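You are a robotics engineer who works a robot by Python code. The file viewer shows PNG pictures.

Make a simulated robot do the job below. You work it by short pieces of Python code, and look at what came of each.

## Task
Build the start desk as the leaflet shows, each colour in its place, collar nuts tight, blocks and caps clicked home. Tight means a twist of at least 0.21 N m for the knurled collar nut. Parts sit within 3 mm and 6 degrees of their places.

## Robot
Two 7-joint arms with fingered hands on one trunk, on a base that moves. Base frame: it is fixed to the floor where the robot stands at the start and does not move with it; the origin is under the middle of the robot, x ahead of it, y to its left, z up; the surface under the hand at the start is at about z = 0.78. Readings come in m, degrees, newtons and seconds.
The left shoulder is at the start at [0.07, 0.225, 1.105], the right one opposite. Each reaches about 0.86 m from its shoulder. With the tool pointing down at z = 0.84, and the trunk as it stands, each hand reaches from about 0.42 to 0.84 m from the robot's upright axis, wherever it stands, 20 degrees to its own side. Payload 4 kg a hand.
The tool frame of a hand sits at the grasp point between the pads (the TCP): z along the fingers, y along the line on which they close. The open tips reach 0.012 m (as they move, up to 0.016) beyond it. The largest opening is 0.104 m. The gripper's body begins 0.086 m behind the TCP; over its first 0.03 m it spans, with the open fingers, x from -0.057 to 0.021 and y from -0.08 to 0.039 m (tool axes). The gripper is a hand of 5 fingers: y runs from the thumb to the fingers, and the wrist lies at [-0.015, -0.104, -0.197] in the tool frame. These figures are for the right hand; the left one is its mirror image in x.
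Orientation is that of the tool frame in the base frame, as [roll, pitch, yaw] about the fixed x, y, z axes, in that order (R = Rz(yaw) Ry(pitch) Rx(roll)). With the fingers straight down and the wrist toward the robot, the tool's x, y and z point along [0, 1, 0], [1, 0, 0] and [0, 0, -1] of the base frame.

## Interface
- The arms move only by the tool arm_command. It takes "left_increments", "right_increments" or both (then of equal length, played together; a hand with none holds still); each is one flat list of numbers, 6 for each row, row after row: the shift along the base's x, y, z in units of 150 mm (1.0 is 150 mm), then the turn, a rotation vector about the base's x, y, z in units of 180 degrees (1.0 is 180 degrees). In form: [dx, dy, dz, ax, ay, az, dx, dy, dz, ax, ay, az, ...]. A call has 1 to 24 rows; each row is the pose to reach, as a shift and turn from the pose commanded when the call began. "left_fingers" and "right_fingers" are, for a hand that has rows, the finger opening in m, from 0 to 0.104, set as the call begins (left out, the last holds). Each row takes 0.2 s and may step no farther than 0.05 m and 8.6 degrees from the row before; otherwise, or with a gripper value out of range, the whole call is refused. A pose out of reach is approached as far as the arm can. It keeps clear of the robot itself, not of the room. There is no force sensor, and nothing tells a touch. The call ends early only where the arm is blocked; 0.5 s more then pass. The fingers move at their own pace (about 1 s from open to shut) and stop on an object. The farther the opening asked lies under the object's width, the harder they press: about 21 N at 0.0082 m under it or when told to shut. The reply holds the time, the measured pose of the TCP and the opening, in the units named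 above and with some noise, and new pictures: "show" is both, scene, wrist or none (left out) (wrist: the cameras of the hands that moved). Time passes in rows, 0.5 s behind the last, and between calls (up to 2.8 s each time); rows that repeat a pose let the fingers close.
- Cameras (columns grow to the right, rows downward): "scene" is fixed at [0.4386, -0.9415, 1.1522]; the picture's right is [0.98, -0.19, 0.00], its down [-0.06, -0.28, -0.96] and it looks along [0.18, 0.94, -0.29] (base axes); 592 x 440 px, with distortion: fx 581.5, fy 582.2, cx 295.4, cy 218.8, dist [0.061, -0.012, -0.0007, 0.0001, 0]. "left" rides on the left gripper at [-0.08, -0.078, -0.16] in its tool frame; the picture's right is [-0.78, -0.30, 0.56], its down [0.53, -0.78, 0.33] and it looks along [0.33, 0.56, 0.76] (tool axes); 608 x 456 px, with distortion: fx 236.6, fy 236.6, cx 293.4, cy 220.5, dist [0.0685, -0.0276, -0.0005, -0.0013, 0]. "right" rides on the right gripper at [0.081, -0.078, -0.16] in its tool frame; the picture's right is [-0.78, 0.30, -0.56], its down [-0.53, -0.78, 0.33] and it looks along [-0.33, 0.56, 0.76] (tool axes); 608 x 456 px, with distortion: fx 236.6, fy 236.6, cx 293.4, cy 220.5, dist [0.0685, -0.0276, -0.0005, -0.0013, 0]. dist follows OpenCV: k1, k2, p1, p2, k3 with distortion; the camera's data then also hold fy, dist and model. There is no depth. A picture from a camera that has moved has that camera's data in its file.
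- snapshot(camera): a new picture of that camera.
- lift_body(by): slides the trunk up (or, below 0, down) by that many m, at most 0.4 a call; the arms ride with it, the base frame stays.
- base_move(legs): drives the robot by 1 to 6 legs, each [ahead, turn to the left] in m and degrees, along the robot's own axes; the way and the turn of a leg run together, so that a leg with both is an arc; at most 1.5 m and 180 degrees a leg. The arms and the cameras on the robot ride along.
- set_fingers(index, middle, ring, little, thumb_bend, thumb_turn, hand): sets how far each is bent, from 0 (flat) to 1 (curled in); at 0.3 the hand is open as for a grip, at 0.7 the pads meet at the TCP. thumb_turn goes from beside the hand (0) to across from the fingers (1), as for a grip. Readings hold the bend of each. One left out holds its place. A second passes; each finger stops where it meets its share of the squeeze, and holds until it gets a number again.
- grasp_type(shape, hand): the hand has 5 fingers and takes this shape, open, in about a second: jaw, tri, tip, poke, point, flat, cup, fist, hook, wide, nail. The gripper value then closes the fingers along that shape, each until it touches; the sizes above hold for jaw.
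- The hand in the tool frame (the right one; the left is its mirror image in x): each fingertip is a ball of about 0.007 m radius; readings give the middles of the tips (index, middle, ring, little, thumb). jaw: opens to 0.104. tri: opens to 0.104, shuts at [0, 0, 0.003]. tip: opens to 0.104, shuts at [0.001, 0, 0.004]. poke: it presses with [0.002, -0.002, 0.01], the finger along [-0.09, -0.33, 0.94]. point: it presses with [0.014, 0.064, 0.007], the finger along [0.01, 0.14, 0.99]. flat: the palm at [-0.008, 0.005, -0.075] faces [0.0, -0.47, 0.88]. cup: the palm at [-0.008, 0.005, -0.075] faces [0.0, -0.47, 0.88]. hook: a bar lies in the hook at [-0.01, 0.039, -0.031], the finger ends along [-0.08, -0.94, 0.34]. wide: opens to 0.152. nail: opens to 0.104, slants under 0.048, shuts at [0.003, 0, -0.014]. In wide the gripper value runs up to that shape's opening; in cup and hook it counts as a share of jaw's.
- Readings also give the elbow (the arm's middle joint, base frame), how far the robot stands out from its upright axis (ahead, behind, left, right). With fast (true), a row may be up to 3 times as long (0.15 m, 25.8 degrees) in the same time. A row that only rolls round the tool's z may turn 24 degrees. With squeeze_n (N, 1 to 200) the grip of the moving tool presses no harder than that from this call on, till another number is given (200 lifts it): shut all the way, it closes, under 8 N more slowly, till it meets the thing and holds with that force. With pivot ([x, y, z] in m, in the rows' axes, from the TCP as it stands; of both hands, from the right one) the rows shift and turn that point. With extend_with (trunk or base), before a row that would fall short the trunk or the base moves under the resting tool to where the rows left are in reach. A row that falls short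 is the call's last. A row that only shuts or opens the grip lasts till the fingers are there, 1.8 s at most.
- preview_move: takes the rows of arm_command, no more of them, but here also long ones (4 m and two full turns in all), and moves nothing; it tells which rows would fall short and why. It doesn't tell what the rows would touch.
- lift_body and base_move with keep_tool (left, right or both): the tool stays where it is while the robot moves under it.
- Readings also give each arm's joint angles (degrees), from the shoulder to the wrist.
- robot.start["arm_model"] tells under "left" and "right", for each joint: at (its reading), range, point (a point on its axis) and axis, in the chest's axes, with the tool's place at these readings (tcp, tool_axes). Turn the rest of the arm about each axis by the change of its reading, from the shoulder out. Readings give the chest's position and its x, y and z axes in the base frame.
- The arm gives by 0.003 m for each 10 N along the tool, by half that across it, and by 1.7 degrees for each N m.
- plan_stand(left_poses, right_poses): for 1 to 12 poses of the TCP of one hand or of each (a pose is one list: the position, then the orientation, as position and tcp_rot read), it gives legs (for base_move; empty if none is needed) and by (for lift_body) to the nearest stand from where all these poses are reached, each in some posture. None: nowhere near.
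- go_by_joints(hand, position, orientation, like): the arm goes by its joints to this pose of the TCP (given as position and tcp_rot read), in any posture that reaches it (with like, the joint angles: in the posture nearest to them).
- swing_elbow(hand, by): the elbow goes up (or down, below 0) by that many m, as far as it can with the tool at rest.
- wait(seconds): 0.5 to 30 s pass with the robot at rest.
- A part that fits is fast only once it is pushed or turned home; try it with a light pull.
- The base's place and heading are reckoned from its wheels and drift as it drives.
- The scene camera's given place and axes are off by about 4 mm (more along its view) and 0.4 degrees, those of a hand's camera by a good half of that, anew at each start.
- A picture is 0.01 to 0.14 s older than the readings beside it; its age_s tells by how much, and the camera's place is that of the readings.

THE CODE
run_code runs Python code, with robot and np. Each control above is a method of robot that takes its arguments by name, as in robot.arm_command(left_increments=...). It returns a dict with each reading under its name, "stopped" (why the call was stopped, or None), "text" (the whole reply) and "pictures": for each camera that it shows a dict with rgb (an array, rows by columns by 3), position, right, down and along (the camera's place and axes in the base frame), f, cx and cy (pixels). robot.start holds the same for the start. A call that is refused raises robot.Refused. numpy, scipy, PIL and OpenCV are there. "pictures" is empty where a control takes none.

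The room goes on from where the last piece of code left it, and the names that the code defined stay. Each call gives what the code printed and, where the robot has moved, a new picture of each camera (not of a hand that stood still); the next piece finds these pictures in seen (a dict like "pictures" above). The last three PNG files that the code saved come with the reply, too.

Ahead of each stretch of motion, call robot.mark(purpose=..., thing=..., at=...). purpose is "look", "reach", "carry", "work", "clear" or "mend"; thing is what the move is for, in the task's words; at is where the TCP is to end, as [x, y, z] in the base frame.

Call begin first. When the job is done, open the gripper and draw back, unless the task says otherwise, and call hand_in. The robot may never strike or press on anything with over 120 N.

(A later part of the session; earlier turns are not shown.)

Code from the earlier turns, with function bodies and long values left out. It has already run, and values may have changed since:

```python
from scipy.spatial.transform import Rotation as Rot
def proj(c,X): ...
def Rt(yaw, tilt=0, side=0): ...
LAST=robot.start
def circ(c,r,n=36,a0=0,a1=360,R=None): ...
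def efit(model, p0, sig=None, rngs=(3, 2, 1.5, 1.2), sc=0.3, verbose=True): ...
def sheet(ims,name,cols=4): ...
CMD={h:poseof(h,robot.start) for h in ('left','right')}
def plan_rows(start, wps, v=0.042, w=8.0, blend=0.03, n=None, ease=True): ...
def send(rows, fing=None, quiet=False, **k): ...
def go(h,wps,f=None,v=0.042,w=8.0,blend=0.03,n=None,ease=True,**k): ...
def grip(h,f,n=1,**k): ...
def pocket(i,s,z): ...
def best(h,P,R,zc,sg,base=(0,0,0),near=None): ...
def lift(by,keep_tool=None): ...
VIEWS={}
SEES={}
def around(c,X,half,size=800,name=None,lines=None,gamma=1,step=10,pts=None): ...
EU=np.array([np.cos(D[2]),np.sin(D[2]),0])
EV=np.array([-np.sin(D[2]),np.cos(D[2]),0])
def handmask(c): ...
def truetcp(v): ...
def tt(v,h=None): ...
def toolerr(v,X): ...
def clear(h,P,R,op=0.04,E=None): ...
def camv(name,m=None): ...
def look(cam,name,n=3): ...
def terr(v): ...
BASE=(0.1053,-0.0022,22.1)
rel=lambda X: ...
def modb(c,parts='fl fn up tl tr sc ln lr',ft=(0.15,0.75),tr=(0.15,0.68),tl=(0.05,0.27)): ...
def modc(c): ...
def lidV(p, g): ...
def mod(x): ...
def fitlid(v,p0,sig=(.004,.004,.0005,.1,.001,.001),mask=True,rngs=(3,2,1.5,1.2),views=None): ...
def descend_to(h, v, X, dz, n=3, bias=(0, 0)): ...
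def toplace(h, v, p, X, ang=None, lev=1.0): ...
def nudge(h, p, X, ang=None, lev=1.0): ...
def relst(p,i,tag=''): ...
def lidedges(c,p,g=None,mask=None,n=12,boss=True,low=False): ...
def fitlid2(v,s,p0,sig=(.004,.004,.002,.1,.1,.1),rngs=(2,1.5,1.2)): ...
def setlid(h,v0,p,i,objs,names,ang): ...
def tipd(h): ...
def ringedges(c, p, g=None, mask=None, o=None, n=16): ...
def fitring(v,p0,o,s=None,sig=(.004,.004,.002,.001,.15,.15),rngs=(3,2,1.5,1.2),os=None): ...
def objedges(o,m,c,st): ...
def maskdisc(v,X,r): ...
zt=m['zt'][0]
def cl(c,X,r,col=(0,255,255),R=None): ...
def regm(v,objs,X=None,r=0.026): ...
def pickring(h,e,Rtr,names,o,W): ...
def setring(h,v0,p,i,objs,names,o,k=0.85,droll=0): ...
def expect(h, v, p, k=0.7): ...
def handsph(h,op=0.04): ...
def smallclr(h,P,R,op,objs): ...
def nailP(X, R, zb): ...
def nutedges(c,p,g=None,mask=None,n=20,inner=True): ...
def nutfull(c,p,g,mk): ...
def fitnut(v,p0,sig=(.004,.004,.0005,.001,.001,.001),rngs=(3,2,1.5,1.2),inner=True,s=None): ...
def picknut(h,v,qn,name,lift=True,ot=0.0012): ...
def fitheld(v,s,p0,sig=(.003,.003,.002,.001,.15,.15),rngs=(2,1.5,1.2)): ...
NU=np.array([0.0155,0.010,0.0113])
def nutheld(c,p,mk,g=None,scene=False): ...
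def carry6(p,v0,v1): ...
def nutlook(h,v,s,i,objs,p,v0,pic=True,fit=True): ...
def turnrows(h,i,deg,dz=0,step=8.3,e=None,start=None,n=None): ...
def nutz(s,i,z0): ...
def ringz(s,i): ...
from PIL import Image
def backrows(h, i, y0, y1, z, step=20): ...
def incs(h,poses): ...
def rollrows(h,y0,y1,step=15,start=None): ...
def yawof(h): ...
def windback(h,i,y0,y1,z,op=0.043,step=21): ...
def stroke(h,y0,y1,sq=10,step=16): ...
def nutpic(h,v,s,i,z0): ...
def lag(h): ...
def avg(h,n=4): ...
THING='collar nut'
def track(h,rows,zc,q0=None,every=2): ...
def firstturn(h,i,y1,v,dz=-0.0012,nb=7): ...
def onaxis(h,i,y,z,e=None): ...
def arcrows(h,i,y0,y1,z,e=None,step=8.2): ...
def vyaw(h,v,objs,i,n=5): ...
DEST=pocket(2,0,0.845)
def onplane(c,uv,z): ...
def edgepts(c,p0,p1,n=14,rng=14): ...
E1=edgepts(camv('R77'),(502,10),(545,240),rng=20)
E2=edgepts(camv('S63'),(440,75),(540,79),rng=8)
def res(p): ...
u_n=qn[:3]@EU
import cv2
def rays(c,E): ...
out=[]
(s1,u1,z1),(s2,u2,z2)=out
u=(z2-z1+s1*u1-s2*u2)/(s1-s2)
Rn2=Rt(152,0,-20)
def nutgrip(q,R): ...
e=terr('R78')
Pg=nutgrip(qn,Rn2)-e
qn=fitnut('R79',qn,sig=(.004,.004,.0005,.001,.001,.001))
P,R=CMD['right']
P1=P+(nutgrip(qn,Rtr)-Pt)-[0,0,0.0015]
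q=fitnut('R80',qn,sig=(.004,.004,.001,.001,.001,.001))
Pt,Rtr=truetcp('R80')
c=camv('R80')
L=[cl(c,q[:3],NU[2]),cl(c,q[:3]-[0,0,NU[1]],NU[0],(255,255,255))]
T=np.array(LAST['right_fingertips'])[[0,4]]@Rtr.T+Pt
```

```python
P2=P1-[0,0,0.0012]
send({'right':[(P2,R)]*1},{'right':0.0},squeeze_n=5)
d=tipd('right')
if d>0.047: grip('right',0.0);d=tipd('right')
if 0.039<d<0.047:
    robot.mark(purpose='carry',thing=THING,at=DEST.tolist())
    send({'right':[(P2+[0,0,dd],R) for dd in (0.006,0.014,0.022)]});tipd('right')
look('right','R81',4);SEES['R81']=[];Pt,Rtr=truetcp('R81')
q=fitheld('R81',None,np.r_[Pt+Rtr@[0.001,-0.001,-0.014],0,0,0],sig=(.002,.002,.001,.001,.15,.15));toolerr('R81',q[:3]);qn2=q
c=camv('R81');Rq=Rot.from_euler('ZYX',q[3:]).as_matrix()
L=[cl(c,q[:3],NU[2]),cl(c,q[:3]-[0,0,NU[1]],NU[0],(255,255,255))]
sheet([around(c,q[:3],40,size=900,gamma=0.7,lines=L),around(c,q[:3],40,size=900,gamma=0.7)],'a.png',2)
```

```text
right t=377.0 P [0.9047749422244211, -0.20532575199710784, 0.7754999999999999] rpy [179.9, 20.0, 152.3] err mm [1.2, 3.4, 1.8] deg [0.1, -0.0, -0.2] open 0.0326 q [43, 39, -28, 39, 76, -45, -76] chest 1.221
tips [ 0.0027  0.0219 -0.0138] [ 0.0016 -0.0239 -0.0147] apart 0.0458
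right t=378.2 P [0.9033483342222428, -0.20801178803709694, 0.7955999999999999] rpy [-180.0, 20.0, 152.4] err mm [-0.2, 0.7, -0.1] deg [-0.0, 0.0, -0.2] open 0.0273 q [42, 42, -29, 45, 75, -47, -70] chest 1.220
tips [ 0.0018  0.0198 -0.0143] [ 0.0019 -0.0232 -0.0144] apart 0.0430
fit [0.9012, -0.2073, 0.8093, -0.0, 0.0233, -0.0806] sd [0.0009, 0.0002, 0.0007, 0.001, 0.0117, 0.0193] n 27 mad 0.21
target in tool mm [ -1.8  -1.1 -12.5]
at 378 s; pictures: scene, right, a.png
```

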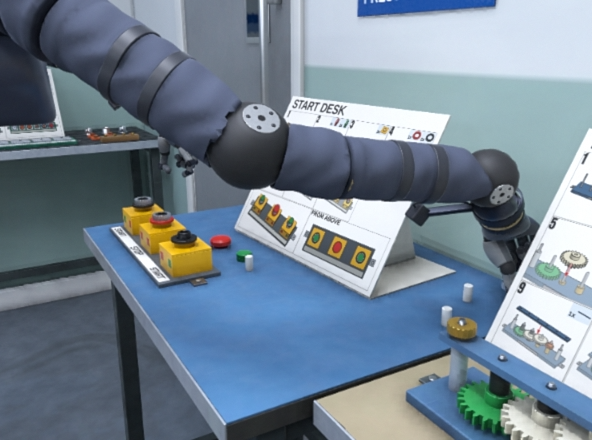

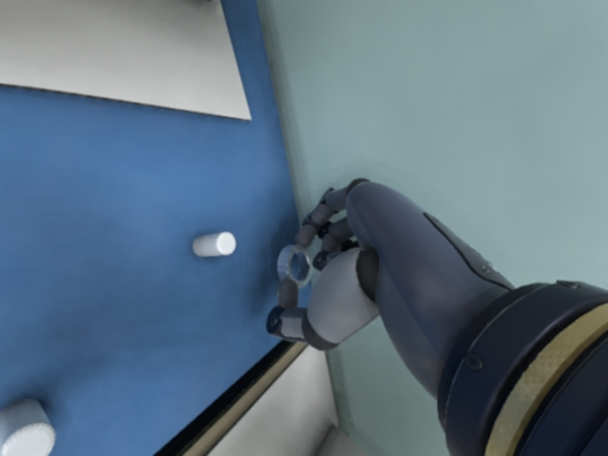

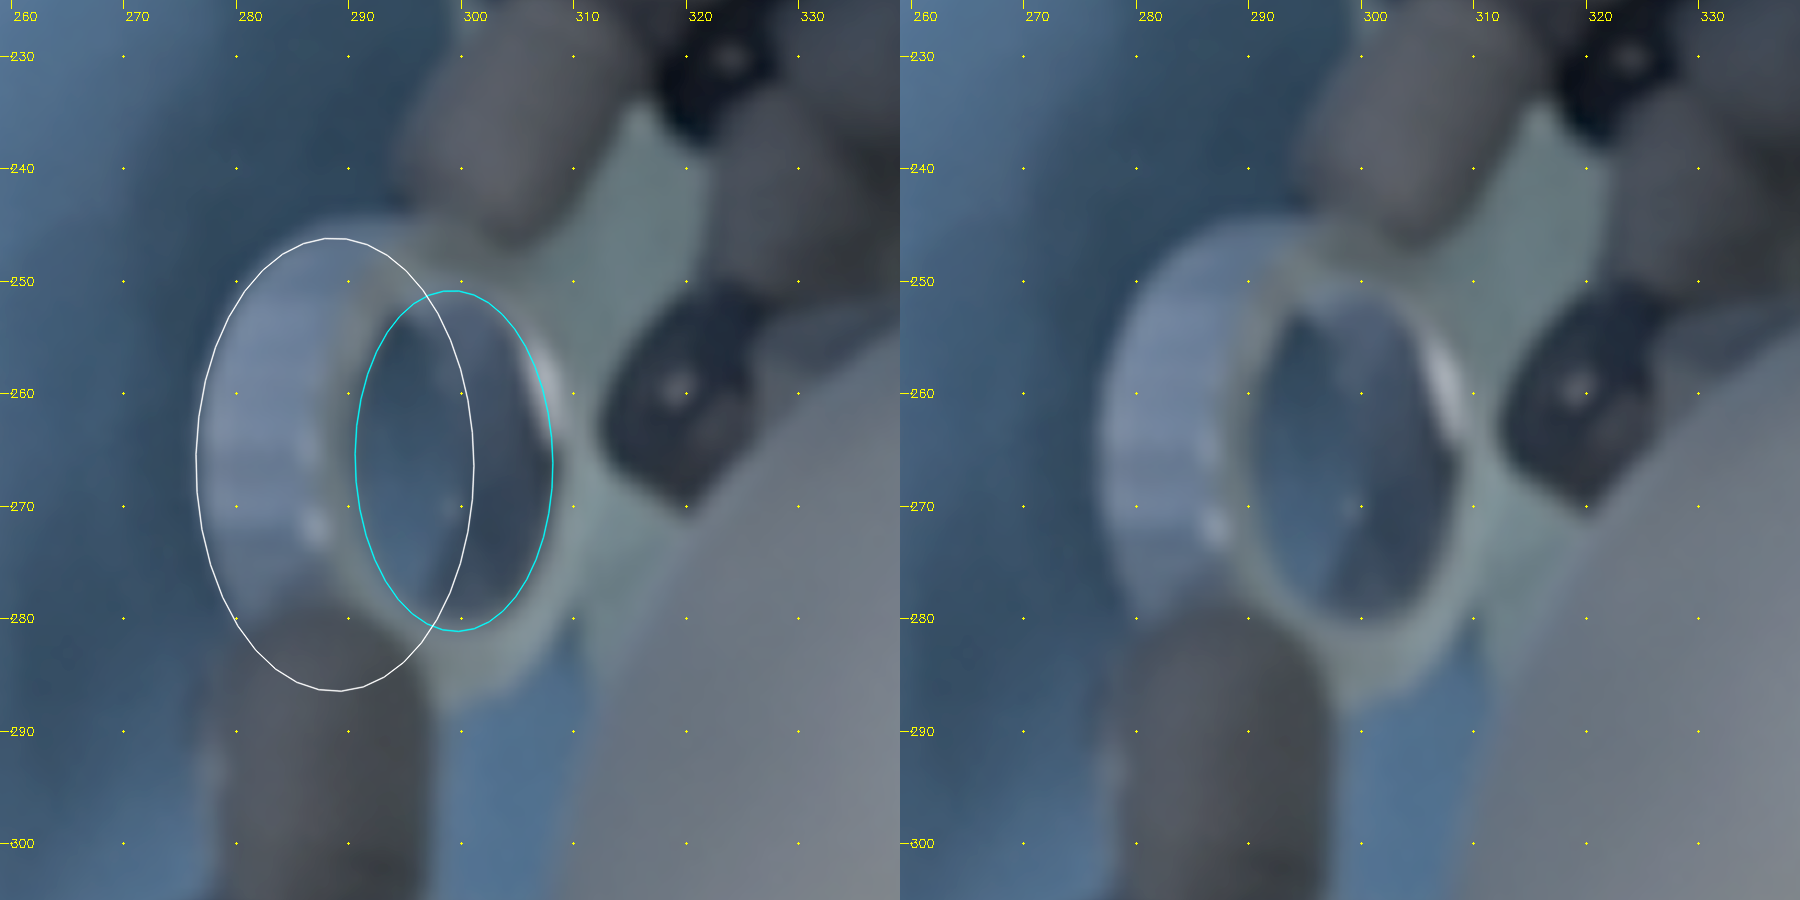

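```python
P,R=CMD['right'];Pa=P-0.018*EU+[0,0,0.012]
Rh=Rt(285,0,-20);off=np.array([0.0,-0.001,-0.0135])
Ph=pocket(2,0,0.871)-Rh@off-np.array([0.0012,0.003,0])
wp=[(np.array([0.74,-0.26,0.935]),Rt(152,-4,-20)),(np.array([0.55,-0.15,0.905]),Rt(195,-4,-20)),(Ph+[0.02,-0.02,0.02],Rt(272,0,-20)),(Ph,Rh)]
rows=plan_rows((Pa+[0,0,0.14],R),wp,v=0.04,w=8.0,blend=0.025);print(len(rows))
track('right',rows,1.36)
print('stroke')
track('right',[(pocket(2,0,0.856)-Rt(y,0,-20)@off,Rt(y,0,-20)) for y in range(285,70,-20)],1.36,q0=np.array([50,20,-90,90,89,-80,-105]),every=1)
```

```text
22
([34, 50, -31, 61, 75, -45, -60], np.float64(0.287), 0.055, 0.056)
([15, 60, -24, 81, 72, -42, -48], np.float64(0.312), 0.053, 0.088)
([4, 73, -29, 95, 73, -30, -41], np.float64(0.328), 0.07, 0.143)
([7, 79, -44, 104, 80, -22, -51], np.float64(0.284), 0.103, 0.215)
([13, 80, -57, 112, 81, -19, -63], np.float64(0.25), 0.142, 0.274)
([6, 76, -49, 114, 86, -28, -81], np.float64(0.24), 0.168, 0.313)
([6, 69, -46, 113, 90, -41, -96], np.float64(0.244), 0.176, 0.335)
([9, 62, -46, 110, 90, -55, -107], np.float64(0.231), 0.171, 0.342)
([21, 57, -58, 108, 91, -62, -115], np.float64(0.221), 0.168, 0.35)
([30, 51, -67, 105, 91, -69, -122], np.float64(0.211), 0.166, 0.361)
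([35, 42, -75, 100, 89, -76, -130], np.float64(0.201), 0.162, 0.365)
([36, 40, -76, 98, 89, -78, -131], np.float64(0.199), 0.161, 0.368)
stroke
([41, 39, -85, 95, 93, -71, -133], np.float64(0.206), 0.151, 0.364)
([31, 44, -74, 100, 88, -63, -120], np.float64(0.192), 0.156, 0.379)
([18, 47, -63, 106, 80, -54, -104], np.float64(0.174), 0.165, 0.392)
([14, 51, -65, 111, 67, -39, -80], np.float64(0.157), 0.176, 0.412)
([4, 50, -59, 116, 39, -33, -47], np.float64(0.133), 0.18, 0.442)
([-9, 44, -49, 119, 12, -38, -20], np.float64(0.103), 0.173, 0.468)
([-11, 39, -51, 120, -12, -47, 10], np.float64(0.077), 0.166, 0.479)
([-12, 33, -53, 119, -27, -61, 30], np.float64(0.053), 0.158, 0.476)
([-12, 25, -54, 116, -35, -76, 43], np.float64(0.039), 0.15, 0.467)
([-17, 12, -46, 112, -45, -83, 49], np.float64(0.039), 0.147, 0.463)
([-16, 2, -41, 107, -50, -93, 58], np.float64(0.038), 0.149, 0.461)
([-16, 2, -41, 107, -50, -93, 58], np.float64(0.038), 0.149, 0.461)
at 378 s; pictures: none, as the robot has not moved
```

```python
robot.mark(purpose='carry',thing=THING,at=Ph.tolist())
go('right',[(Pa,R)],n=2)
lift(0.14)
wp=[(np.array([0.74,-0.26,0.935]),Rt(152,-6,-20)),(np.array([0.55,-0.15,0.905]),Rt(195,-12,-20)),(Ph+[0.02,-0.02,0.02],Rt(272,0,-20)),(Ph,Rh)]
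rows=plan_rows(CMD['right'],wp,v=0.04,w=8.0,blend=0.025);print(len(rows))
r=robot.preview_move(right_increments=incs('right',rows[:24]));print(r['text'][:100])
if 'fall short' not in r['text']:
    send({'right':rows});tipd('right')
    q1=nutlook('right','R82','S66',2,'T1 T2 W',qn2,'R81')
```

```text
right t=379.0 P [0.8851721527067109, -0.21563257707199626, 0.8085999999999999] rpy [-179.9, 20.0, 152.5] err mm [-1.3, -1.2, 0.9] deg [-0.1, 0.0, -0.1] open 0.0273 q [37, 46, -28, 55, 74, -47, -64] chest 1.220
left t=381.2 P [0.4117412049864775, 0.400975075930074, 0.9943999999999998] rpy [180.0, 0.1, 40.7] err mm [1.7, 1.0, -0.6] deg [-0.1, 0.1, 0.1] open 0.043 q [65, 72, -90, 109, 103, -41, -50] chest 1.358
right t=381.2 P [0.8873888415368807, -0.21395439632183835, 0.9471999999999999] rpy [-179.9, 20.0, 152.4] err mm [0.9, 0.5, -0.5] deg [-0.1, 0.0, -0.2] open 0.0273 q [38, 46, -29, 55, 74, -47, -64] chest 1.358
22
every row is in reach
right fingertips at the last pose, as now bent (base frame): [[0.404, -0.003, 
right t=386.0 P [0.4182420003124395, 0.006291582913036438, 0.8581999999999999] rpy [180.0, 20.0, -74.2] err mm [-1.6, 1.3, -0.1] deg [-0.0, 0.0, 0.2] open 0.0264 q [25, 37, -62, 99, 81, -86, -132] chest 1.358
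tips [ 0.0018  0.0206 -0.0124] [ 0.0019 -0.0232 -0.0144] apart 0.0438
R82 jit [0.5, -0.9, 0.5, 2.4, 1.5, 0.4] {'T1': 0.37, 'T2': 0.18, 'W': 0.4}
R82 true TCP [0.4187, 0.0066, 0.8586] minus cmd uvz mm [-0.5, 1.9, 0.2] rot [0.1, 0.12, 0.24]
pred u -2.3 v 1.4 z 0.8709 yaw -18.7 pitch -4.0 roll 2.3
fit [0.4178, 0.007, 0.8675, 0.0, 0.025, -0.0341] sd [0.0004, 0.0003, 0.0005, 0.001, 0.0191, 0.028] n 29 mad 0.24
fit u -4.0 v 4.8 z 0.8675 yaw -18.7 pitch 1.4 roll -2.0
target in tool mm [-3.7  0.8 -8.2]
at 386 s; pictures: scene, right, left, a.png
```

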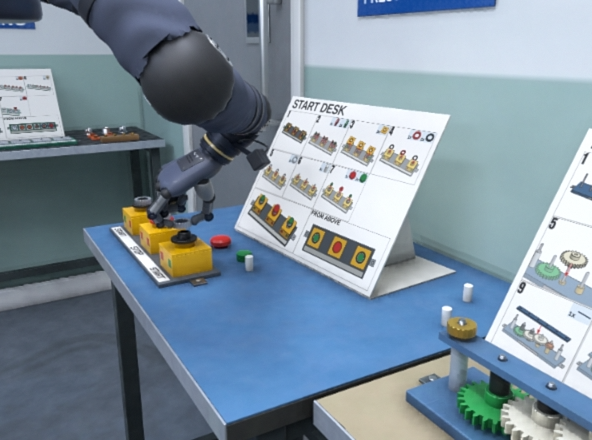

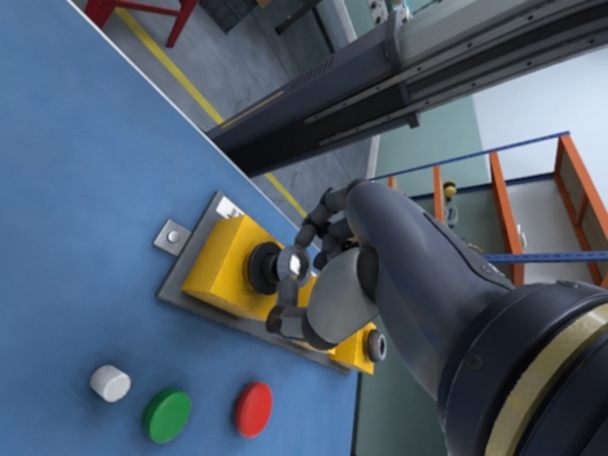

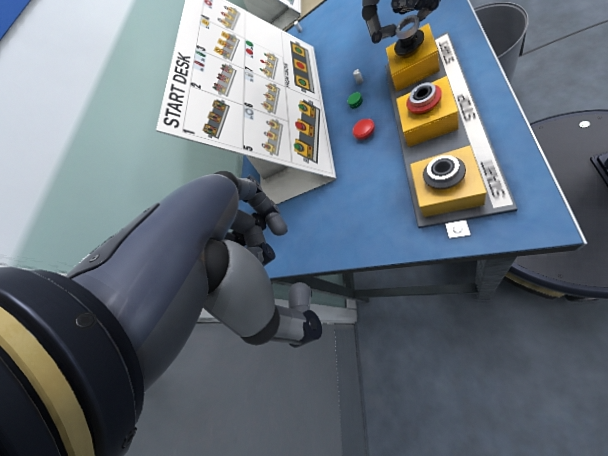

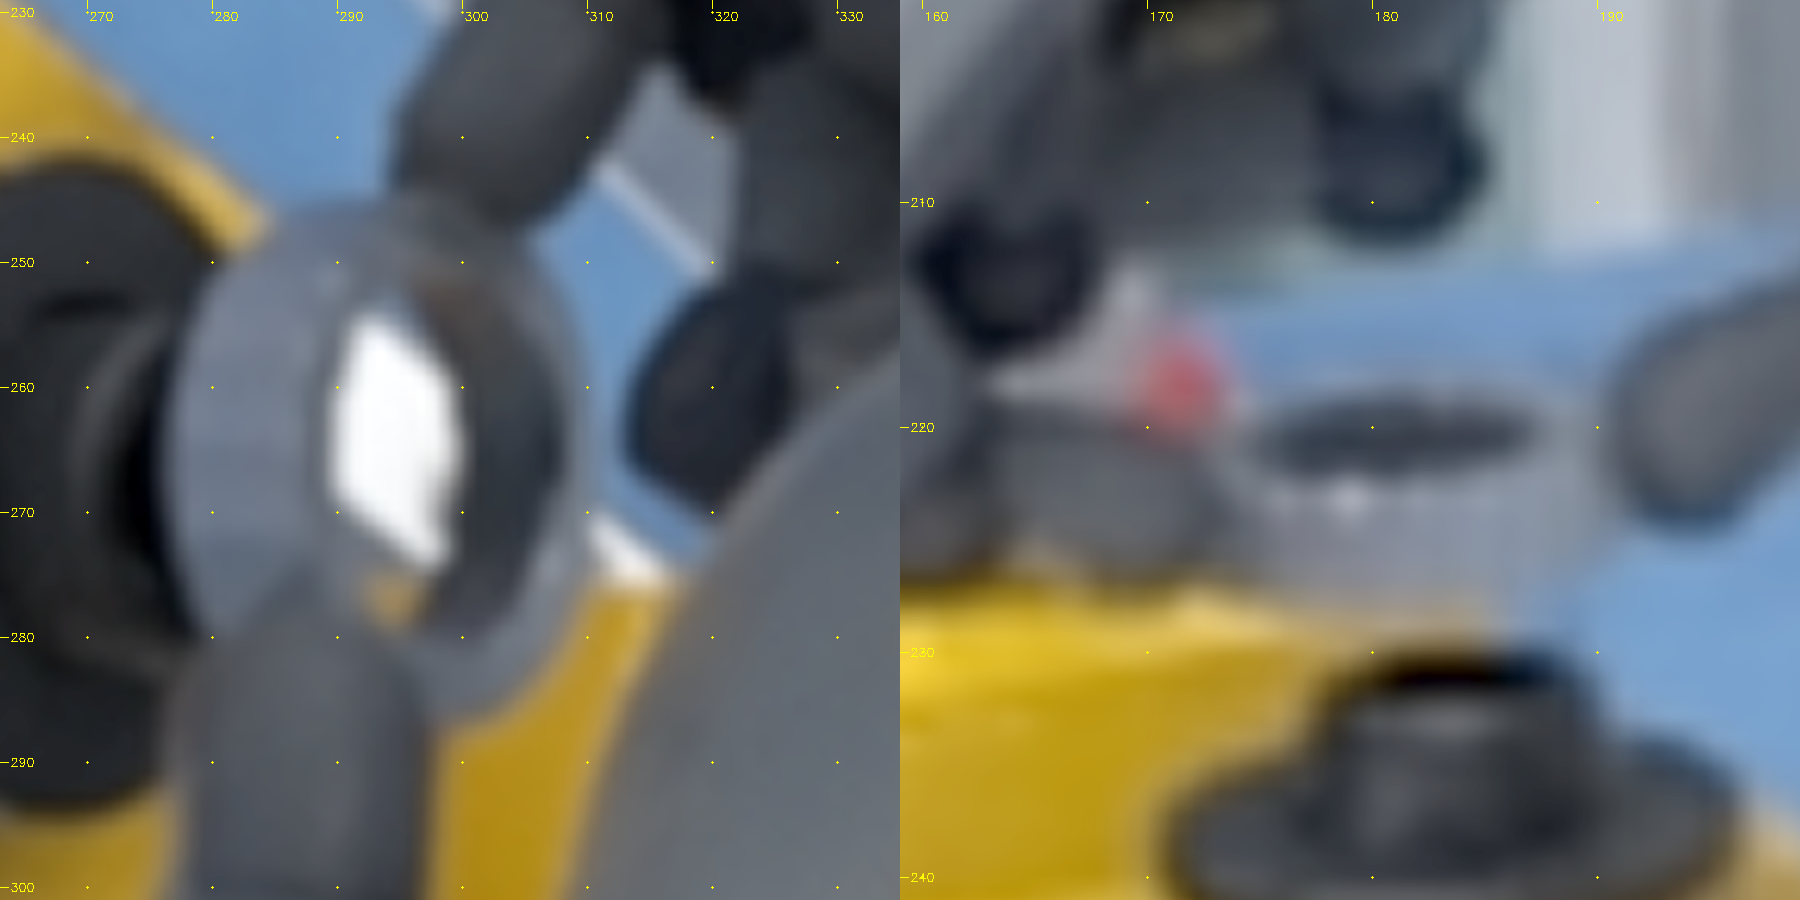

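```python
def fitheld2(v,s,p0,sig=(.002,.002,.002,.001,.1,.1),rngs=(1.5,1.2,1.2)):
    c=camv(v);mk=handmask(VIEWS[v]);cs=camv(s)
    def mod(p):
        R=Rot.from_euler('ZYX',[0,p[4],p[5]]).as_matrix()
        return nutheld(c,p,mk)+[(cs,circ(np.array(p[:3]),NU[2]-0.0003,16,R=R),dict(w=[.33,.34,.33],sign=-1,thr=5))]
    return efit(mod,p0,sig,rngs=rngs)
def shownut(v,s,q):
    c,cs=camv(v),camv(s);R=Rot.from_euler('ZYX',[0,q[4],q[5]]).as_matrix()
    def cr(c,O,r,col):
        t=np.linspace(0,2*np.pi,50);X=O+r*(np.cos(t)[:,None]*R[:,0]+np.sin(t)[:,None]*R[:,1]);o=cl(c,O,r,col);return (proj(c,X),)+tuple(o[1:])
    L=lambda c:[cr(c,q[:3],NU[2],(0,255,255)),cr(c,q[:3],NU[0],(255,255,0)),cr(c,q[:3]-R[:,2]*NU[1],NU[0],(255,255,255))]
    sheet([around(c,q[:3],35,size=900,gamma=0.7,lines=L(c)),around(cs,q[:3],20,size=900,gamma=0.7,lines=L(cs))],'a.png',2)
pn=carry6(qn2,'R81','R82');pn[4:]*=0.5
q1=fitheld2('R82','S66',pn);relst(q1,2);toolerr('R82',q1[:3]);shownut('R82','S66',q1)
```

```text
fit [0.4201, 0.0052, 0.8701, 0.0, 0.0151, -0.0084] sd [0.0002, 0.0002, 0.0002, 0.001, 0.0135, 0.0137] n 33 mad 0.12
 u -2.5 v 2.4 z 0.8701 yaw -18.7 pitch 0.9 roll -0.5
target in tool mm [ -2.4  -0.9 -11.4]
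at 386 s; pictures: a.png
```

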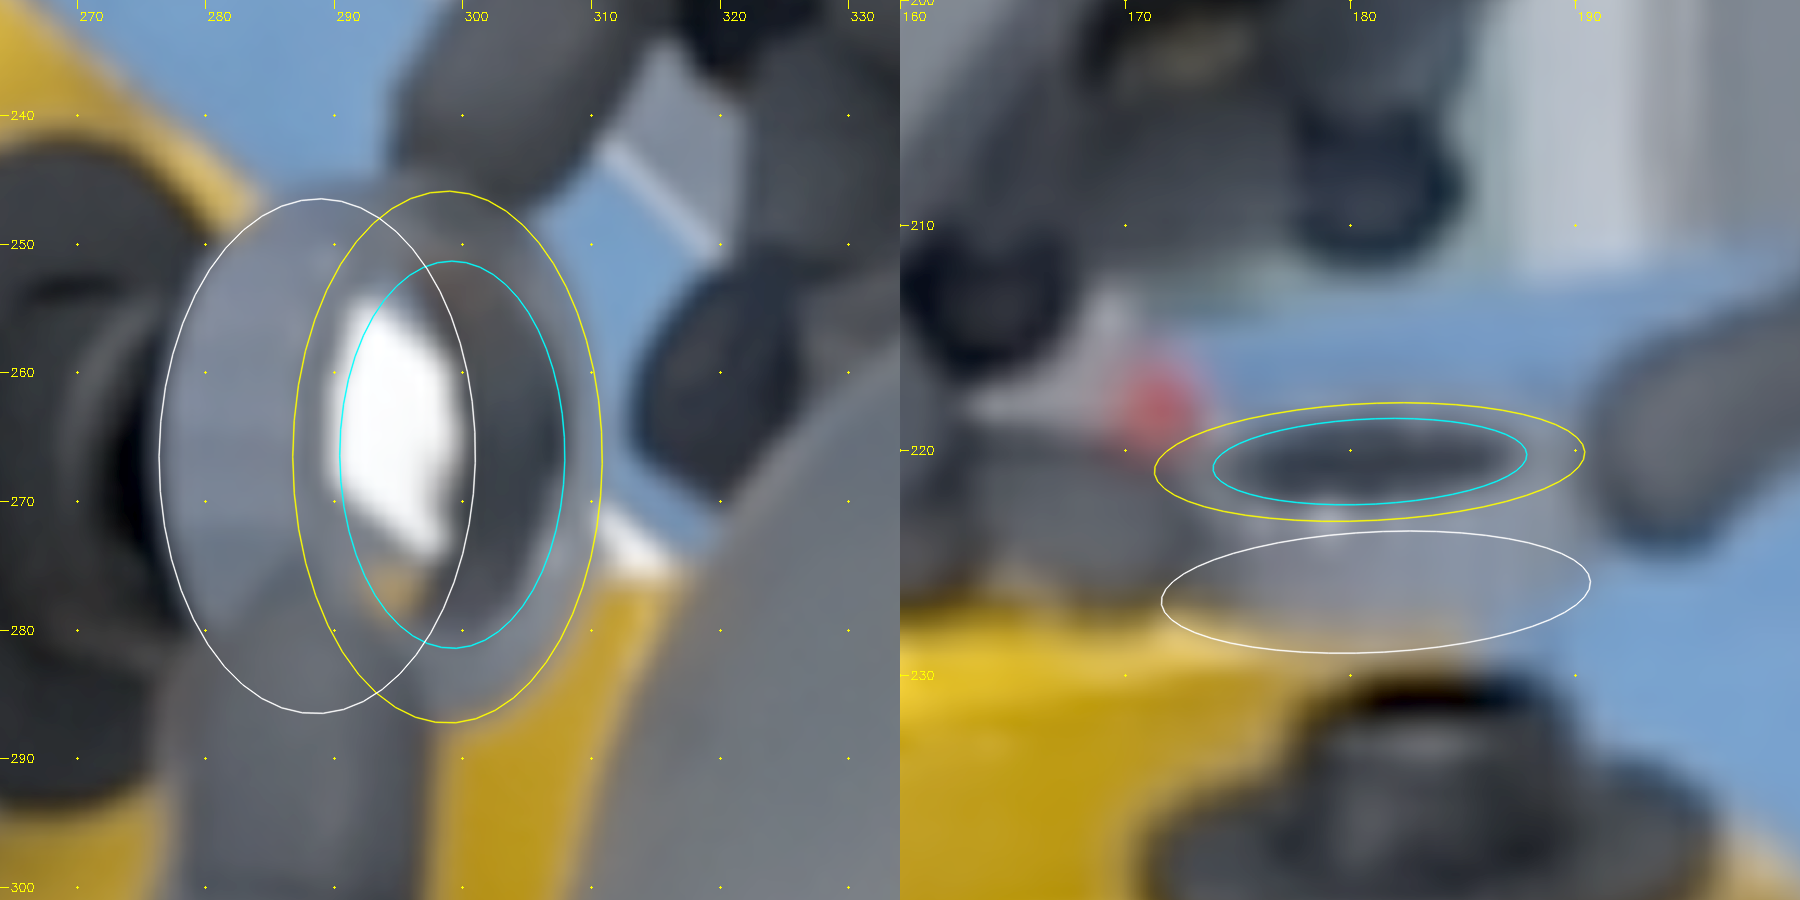

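```python
def nutlook2(h,v,s,i,objs,p,v0):
    look(h,v,4);regm(v,objs,pocket(i,0,0.852),0.022);tt(v);look('scene',s,6)
    pn=carry6(p,v0,v);relst(pn,i,'pred');q=fitheld2(v,s,pn,sig=(.0015,.0015,.0015,.001,.05,.05));relst(q,i,'fit');toolerr(v,q[:3]);shownut(v,s,q);return q
e=terr('R82');q1e=q1.copy();q1e[:2]+=0.4*(np.array([0.0008,0.002,0])-e)[:2]
P,R=nudge('right',q1e,pocket(2,0,0.8638),lev=0.0)
send({'right':[((P+CMD['right'][0])/2+[0,0,0.001],R),(P,R)]})
q2=nutlook2('right','R83','S67',2,'T1 T2 W',q1,'R82')
```

```text
right t=386.8 P [0.4208102570096267, 0.0030660507806041853, 0.8515999999999999] rpy [180.0, 19.9, -74.5] err mm [-1.3, -0.3, -0.4] deg [-0.1, -0.0, -0.1] open 0.0264 q [25, 37, -62, 97, 81, -86, -133] chest 1.358
R83 jit [0.8, -0.6, 0.9, 2.7, 2.1, -0.7] {'T1': 0.36, 'T2': 0.14, 'W': 0.45}
R83 true TCP [0.4207, 0.0045, 0.853] minus cmd uvz mm [-1.0, 1.5, 1.0] rot [-0.0, 0.24, 0.16]
pred u -1.2 v -0.3 z 0.8645 yaw -18.7 pitch 1.0 roll -0.6
fit [0.4216, 0.0033, 0.8639, 0.0, -0.0037, -0.0294] sd [0.0002, 0.0002, 0.0002, 0.001, 0.0116, 0.0141] n 39 mad 0.15
fit u -1.7 v 0.1 z 0.8639 yaw -18.7 pitch -0.2 roll -1.7
target in tool mm [ -2.5  -0.5 -10.7]
at 387 s; pictures: scene, right, a.png
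```

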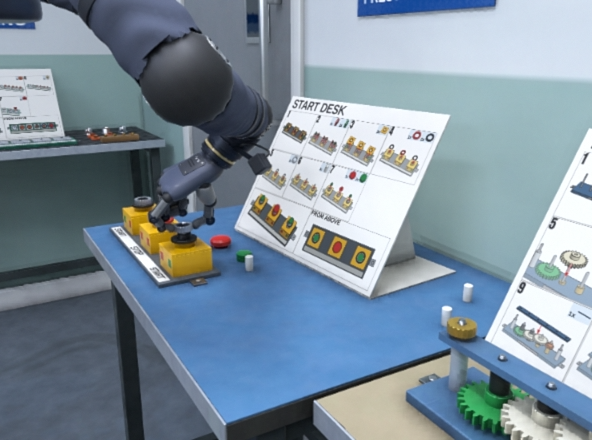

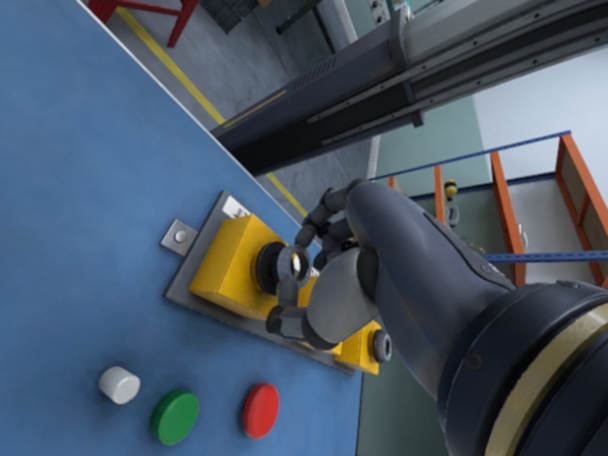

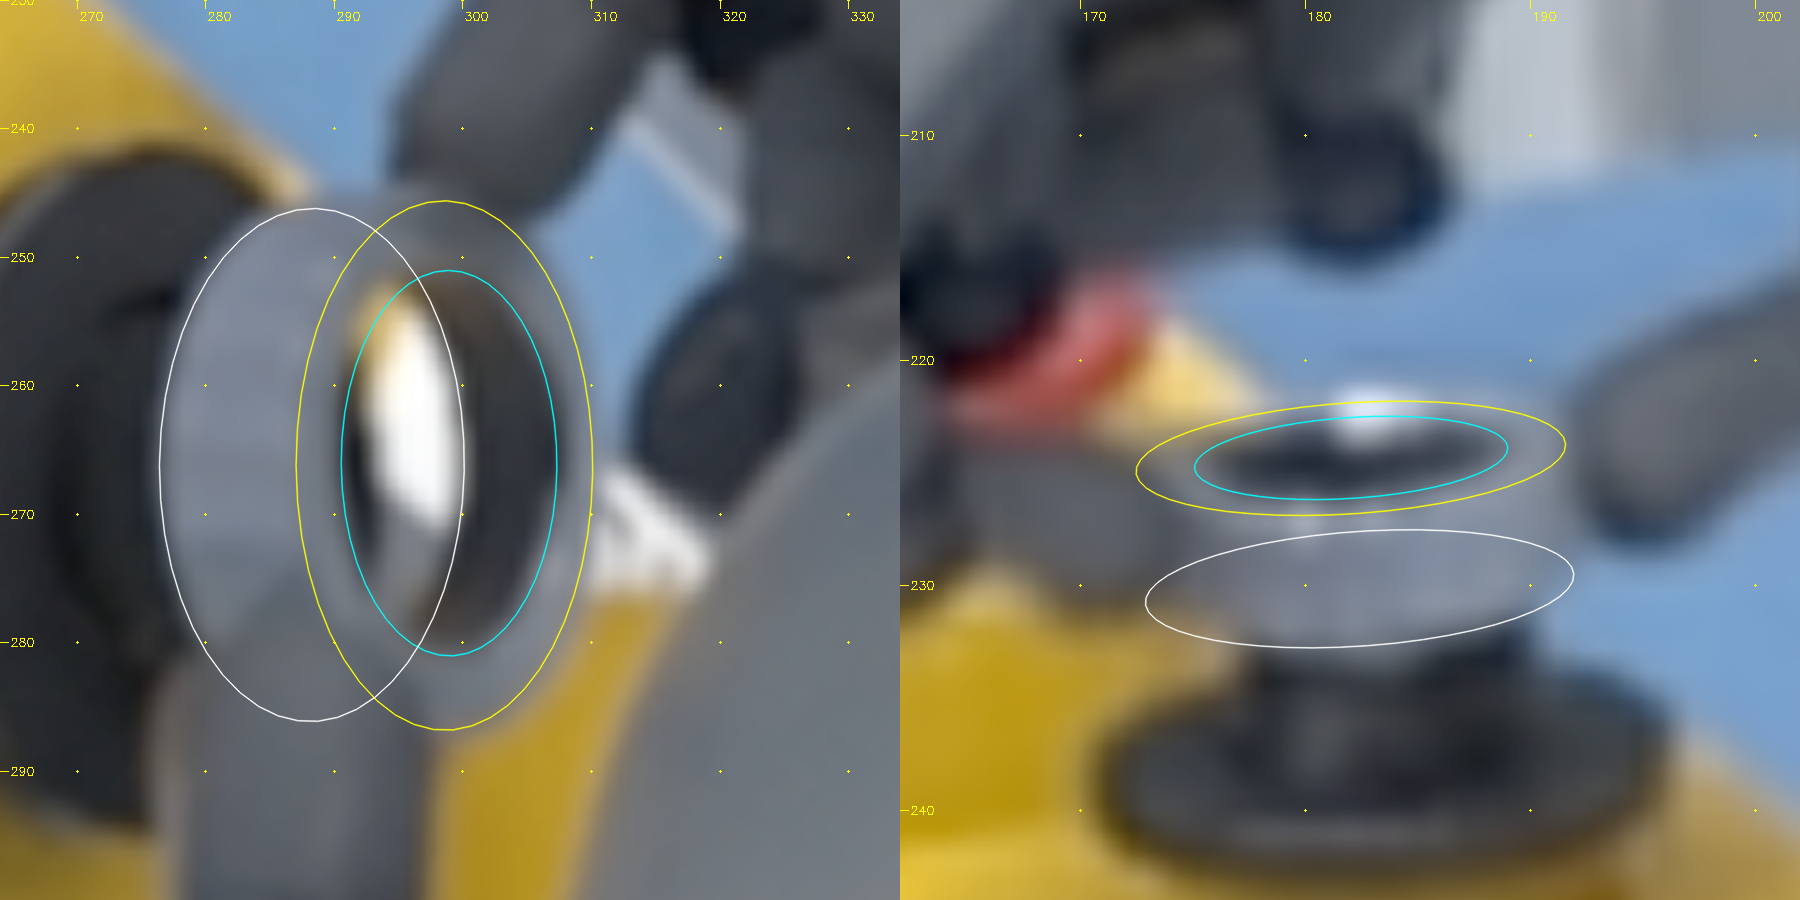

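```python
P,R=CMD['right'];P=P+0.0013*EU
send({'right':[(P-[0,0,d],R) for d in (0.0003,0.002,0.0048)]});tipd('right')
q3=nutlook2('right','R84','S68',2,'T1 T2 W',q2,'R83')
```

```text
right t=387.8 P [0.4246080955082103, 0.002828516070137837, 0.8467999999999999] rpy [180.0, 19.9, -74.5] err mm [1.2, -1.0, -0.4] deg [-0.1, -0.0, -0.1] open 0.0265 q [25, 37, -62, 96, 81, -86, -134] chest 1.358
tips [ 0.0018  0.0206 -0.0124] [ 0.0019 -0.0232 -0.0144] apart 0.0438
R84 jit [0.8, -0.6, 0.3, 1.4, 2.3, -0.4] {'T1': 0.23, 'T2': 0.12, 'W': 0.39}
R84 true TCP [0.4224, 0.004, 0.848] minus cmd uvz mm [-0.8, 0.5, 0.8] rot [0.07, 0.13, 0.08]
pred u -0.2 v -1.0 z 0.8589 yaw -18.7 pitch -0.3 roll -1.6
fit [0.4239, 0.002, 0.8596, 0.0, -0.0116, 0.0163] sd [0.0002, 0.0002, 0.0002, 0.001, 0.0111, 0.0134] n 43 mad 0.16
fit u 0.1 v -1.9 z 0.8596 yaw -18.7 pitch -0.7 roll 0.9
target in tool mm [ -1.8  -0.9 -11.7]
at 388 s; pictures: scene, right, a.png
```

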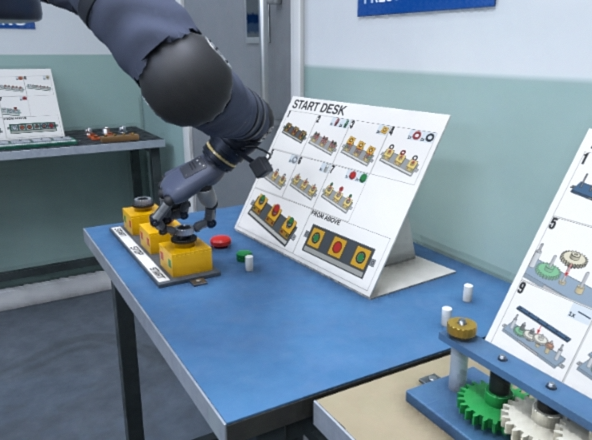

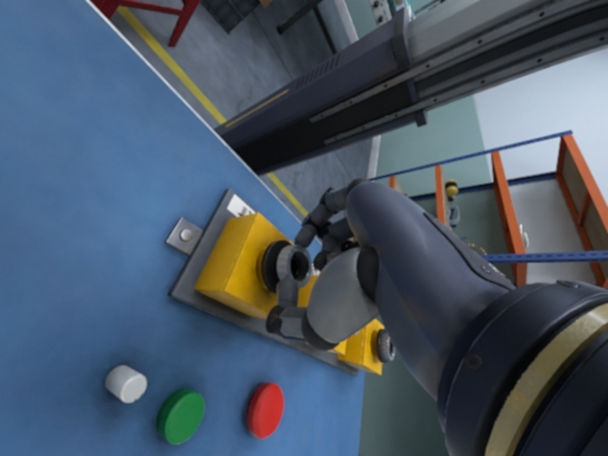

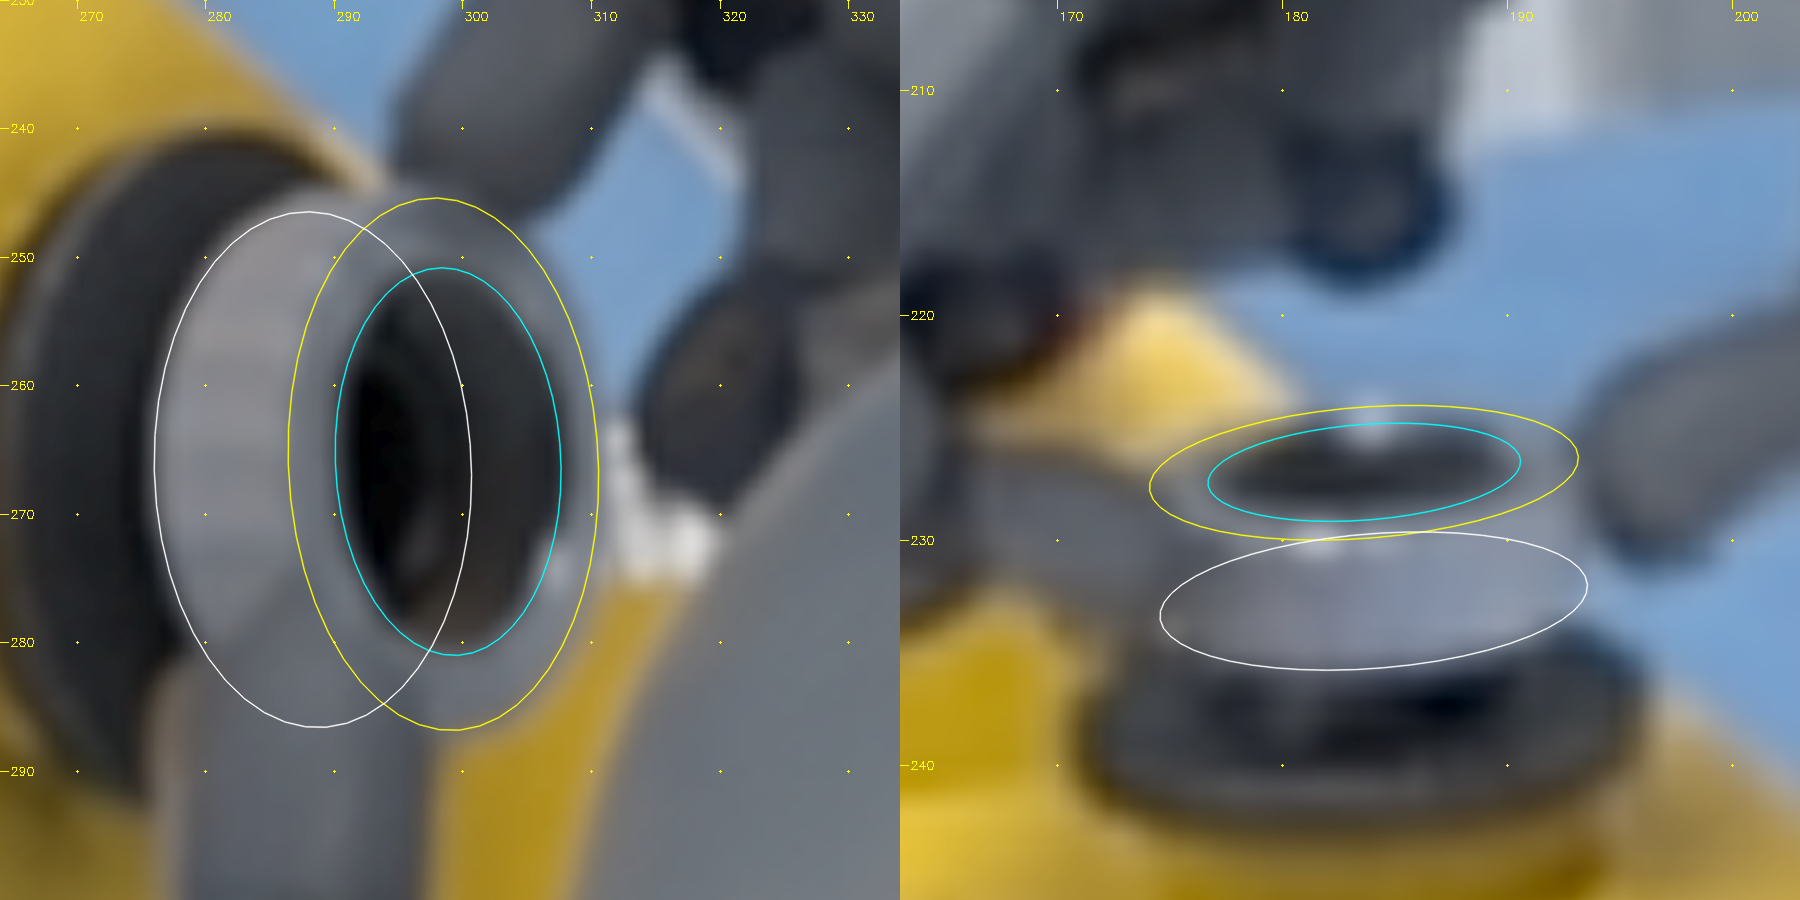

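```python
P,R=CMD['right'];P=P+0.001*EV
send({'right':[(P-[0,0,d],R) for d in (0.0025,0.0046)]});tipd('right')
q4=nutlook2('right','R85','S69',2,'T1 T2 W',q3,'R84')
```

```text
right t=388.5 P [0.4225279582570375, 0.004849166711956773, 0.8425999999999999] rpy [180.0, 19.9, -74.5] err mm [-0.5, 0.1, -0.0] deg [-0.1, -0.0, -0.1] open 0.0265 q [25, 37, -62, 96, 81, -86, -134] chest 1.358
tips [ 0.0018  0.0206 -0.0124] [ 0.0021 -0.0224 -0.0152] apart 0.0430
R85 jit [1.1, -1.0, 0.3, 2.0, 3.0, 0.2] {'T1': 0.21, 'T2': 0.12, 'W': 0.28}
R85 true TCP [0.4221, 0.0051, 0.8444] minus cmd uvz mm [-0.8, 0.7, 1.7] rot [0.08, 0.03, 0.15]
pred u 0.2 v -0.7 z 0.8560 yaw -18.7 pitch -0.8 roll 0.9
fit [0.4235, 0.0034, 0.8559, -0.0, -0.0217, 0.0129] sd [0.0002, 0.0002, 0.0002, 0.001, 0.0103, 0.0118] n 42 mad 0.10
fit u 0.2 v -0.4 z 0.8559 yaw -18.7 pitch -1.2 roll 0.7
target in tool mm [ -2.1  -0.9 -11.5]
at 388 s; pictures: scene, right, a.png
```

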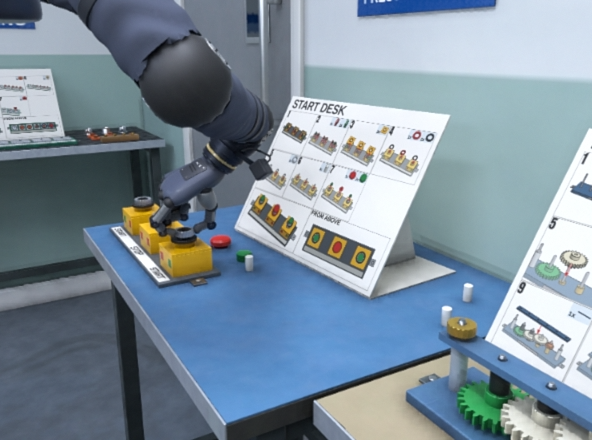

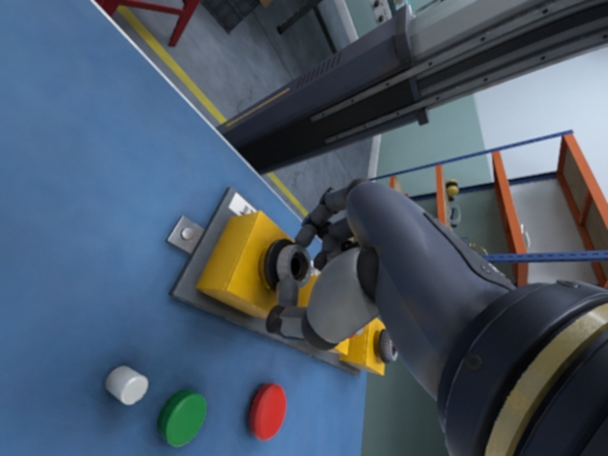

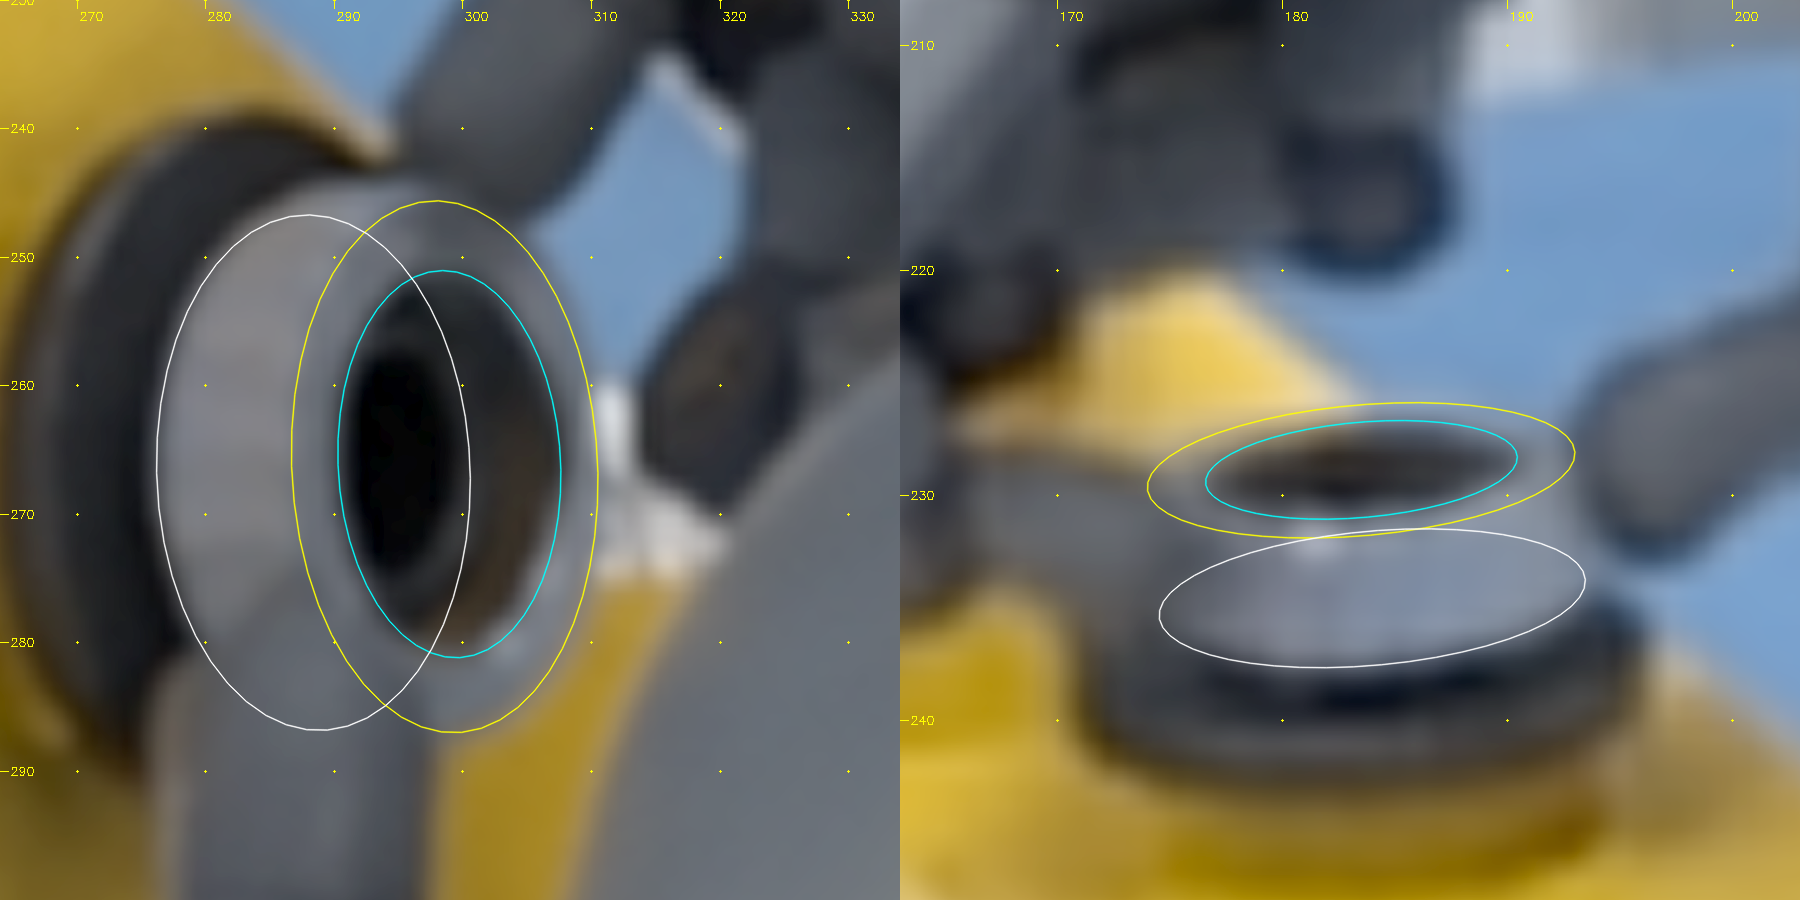

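```python
P,R=CMD['right'];Pt,Rtr=truetcp('R85');e0=(Pt-P)*[1,1,0];K=pocket(2,0,P[2]);o=(Pt-K)*[1,1,0]*0.8
n=24;w=np.ones(n);w[0]=0.7;w[-1]=0.7;rows=[]
for t in np.cumsum(w)/w.sum():
    Rz=Rot.from_euler('z',-194*t,degrees=True).as_matrix();b=min(1,t*3)
    rows.append((K+Rz@o-((1-b)*e0+b*np.array([0.0008,0.0014,0]))+[0,0,-0.0013*min(1,t*1.5)],Rz@R))
r=robot.preview_move(right_increments=incs('right',rows));print(r['text'][:100])
if 'fall short' not in r['text']:
    robot.mark(purpose='work',thing=THING,at=rows[-1][0].tolist())
    send({'right':rows},{'right':0.0},squeeze_n=7);lag('right')
    look('right','R86',3);regm('R86','T1 T2 W',pocket(2,0,0.852),0.022);tt('R86');look('scene','S70',6);print('nut z %.5f'%nutz('S70',2,0.855),'before %.5f'%nutz('S69',2,0.856));toolerr('R86',pocket(2,0,0.855))
    k=pocket(2,0,0.85)
    sheet([around(camv('S70'),k,22,size=900,gamma=0.7),around(camv('R86'),k,40,size=900,gamma=0.7)],'a.png',2)
```

```text
every row is in reach
right fingertips at the last pose, as now bent (base frame): [[0.444, 0.012, 0
right t=393.6 P [0.42369825931255456, 0.0018374569916391455, 0.8420999999999998] rpy [179.9, 20.0, 91.4] err mm [0.8, 0.7, 0.8] deg [0.0, -0.1, -0.1] open 0.0267 q [-23, -2, -35, 108, -56, -83, 50] chest 1.358
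   lag -0.13 deg; tips x 0.0013 0.0031 apart 0.0429 [0.71, 1.0, 1.0, 1.0, 0.5, 1.0]
R86 jit [0.5, 1.8, -0.3, 3.0, -0.1, -6.4] {'T1': 0.25, 'T2': 0.22, 'W': 0.43}
R86 true TCP [0.4231, 0.0024, 0.8438] minus cmd uvz mm [0.6, 1.2, 2.4] rot [-0.24, 0.02, 0.07]
nut z 0.85512 before 0.85562
target in tool mm [ -2.6   0.1 -11. ]
at 394 s; pictures: scene, right, a.png
```

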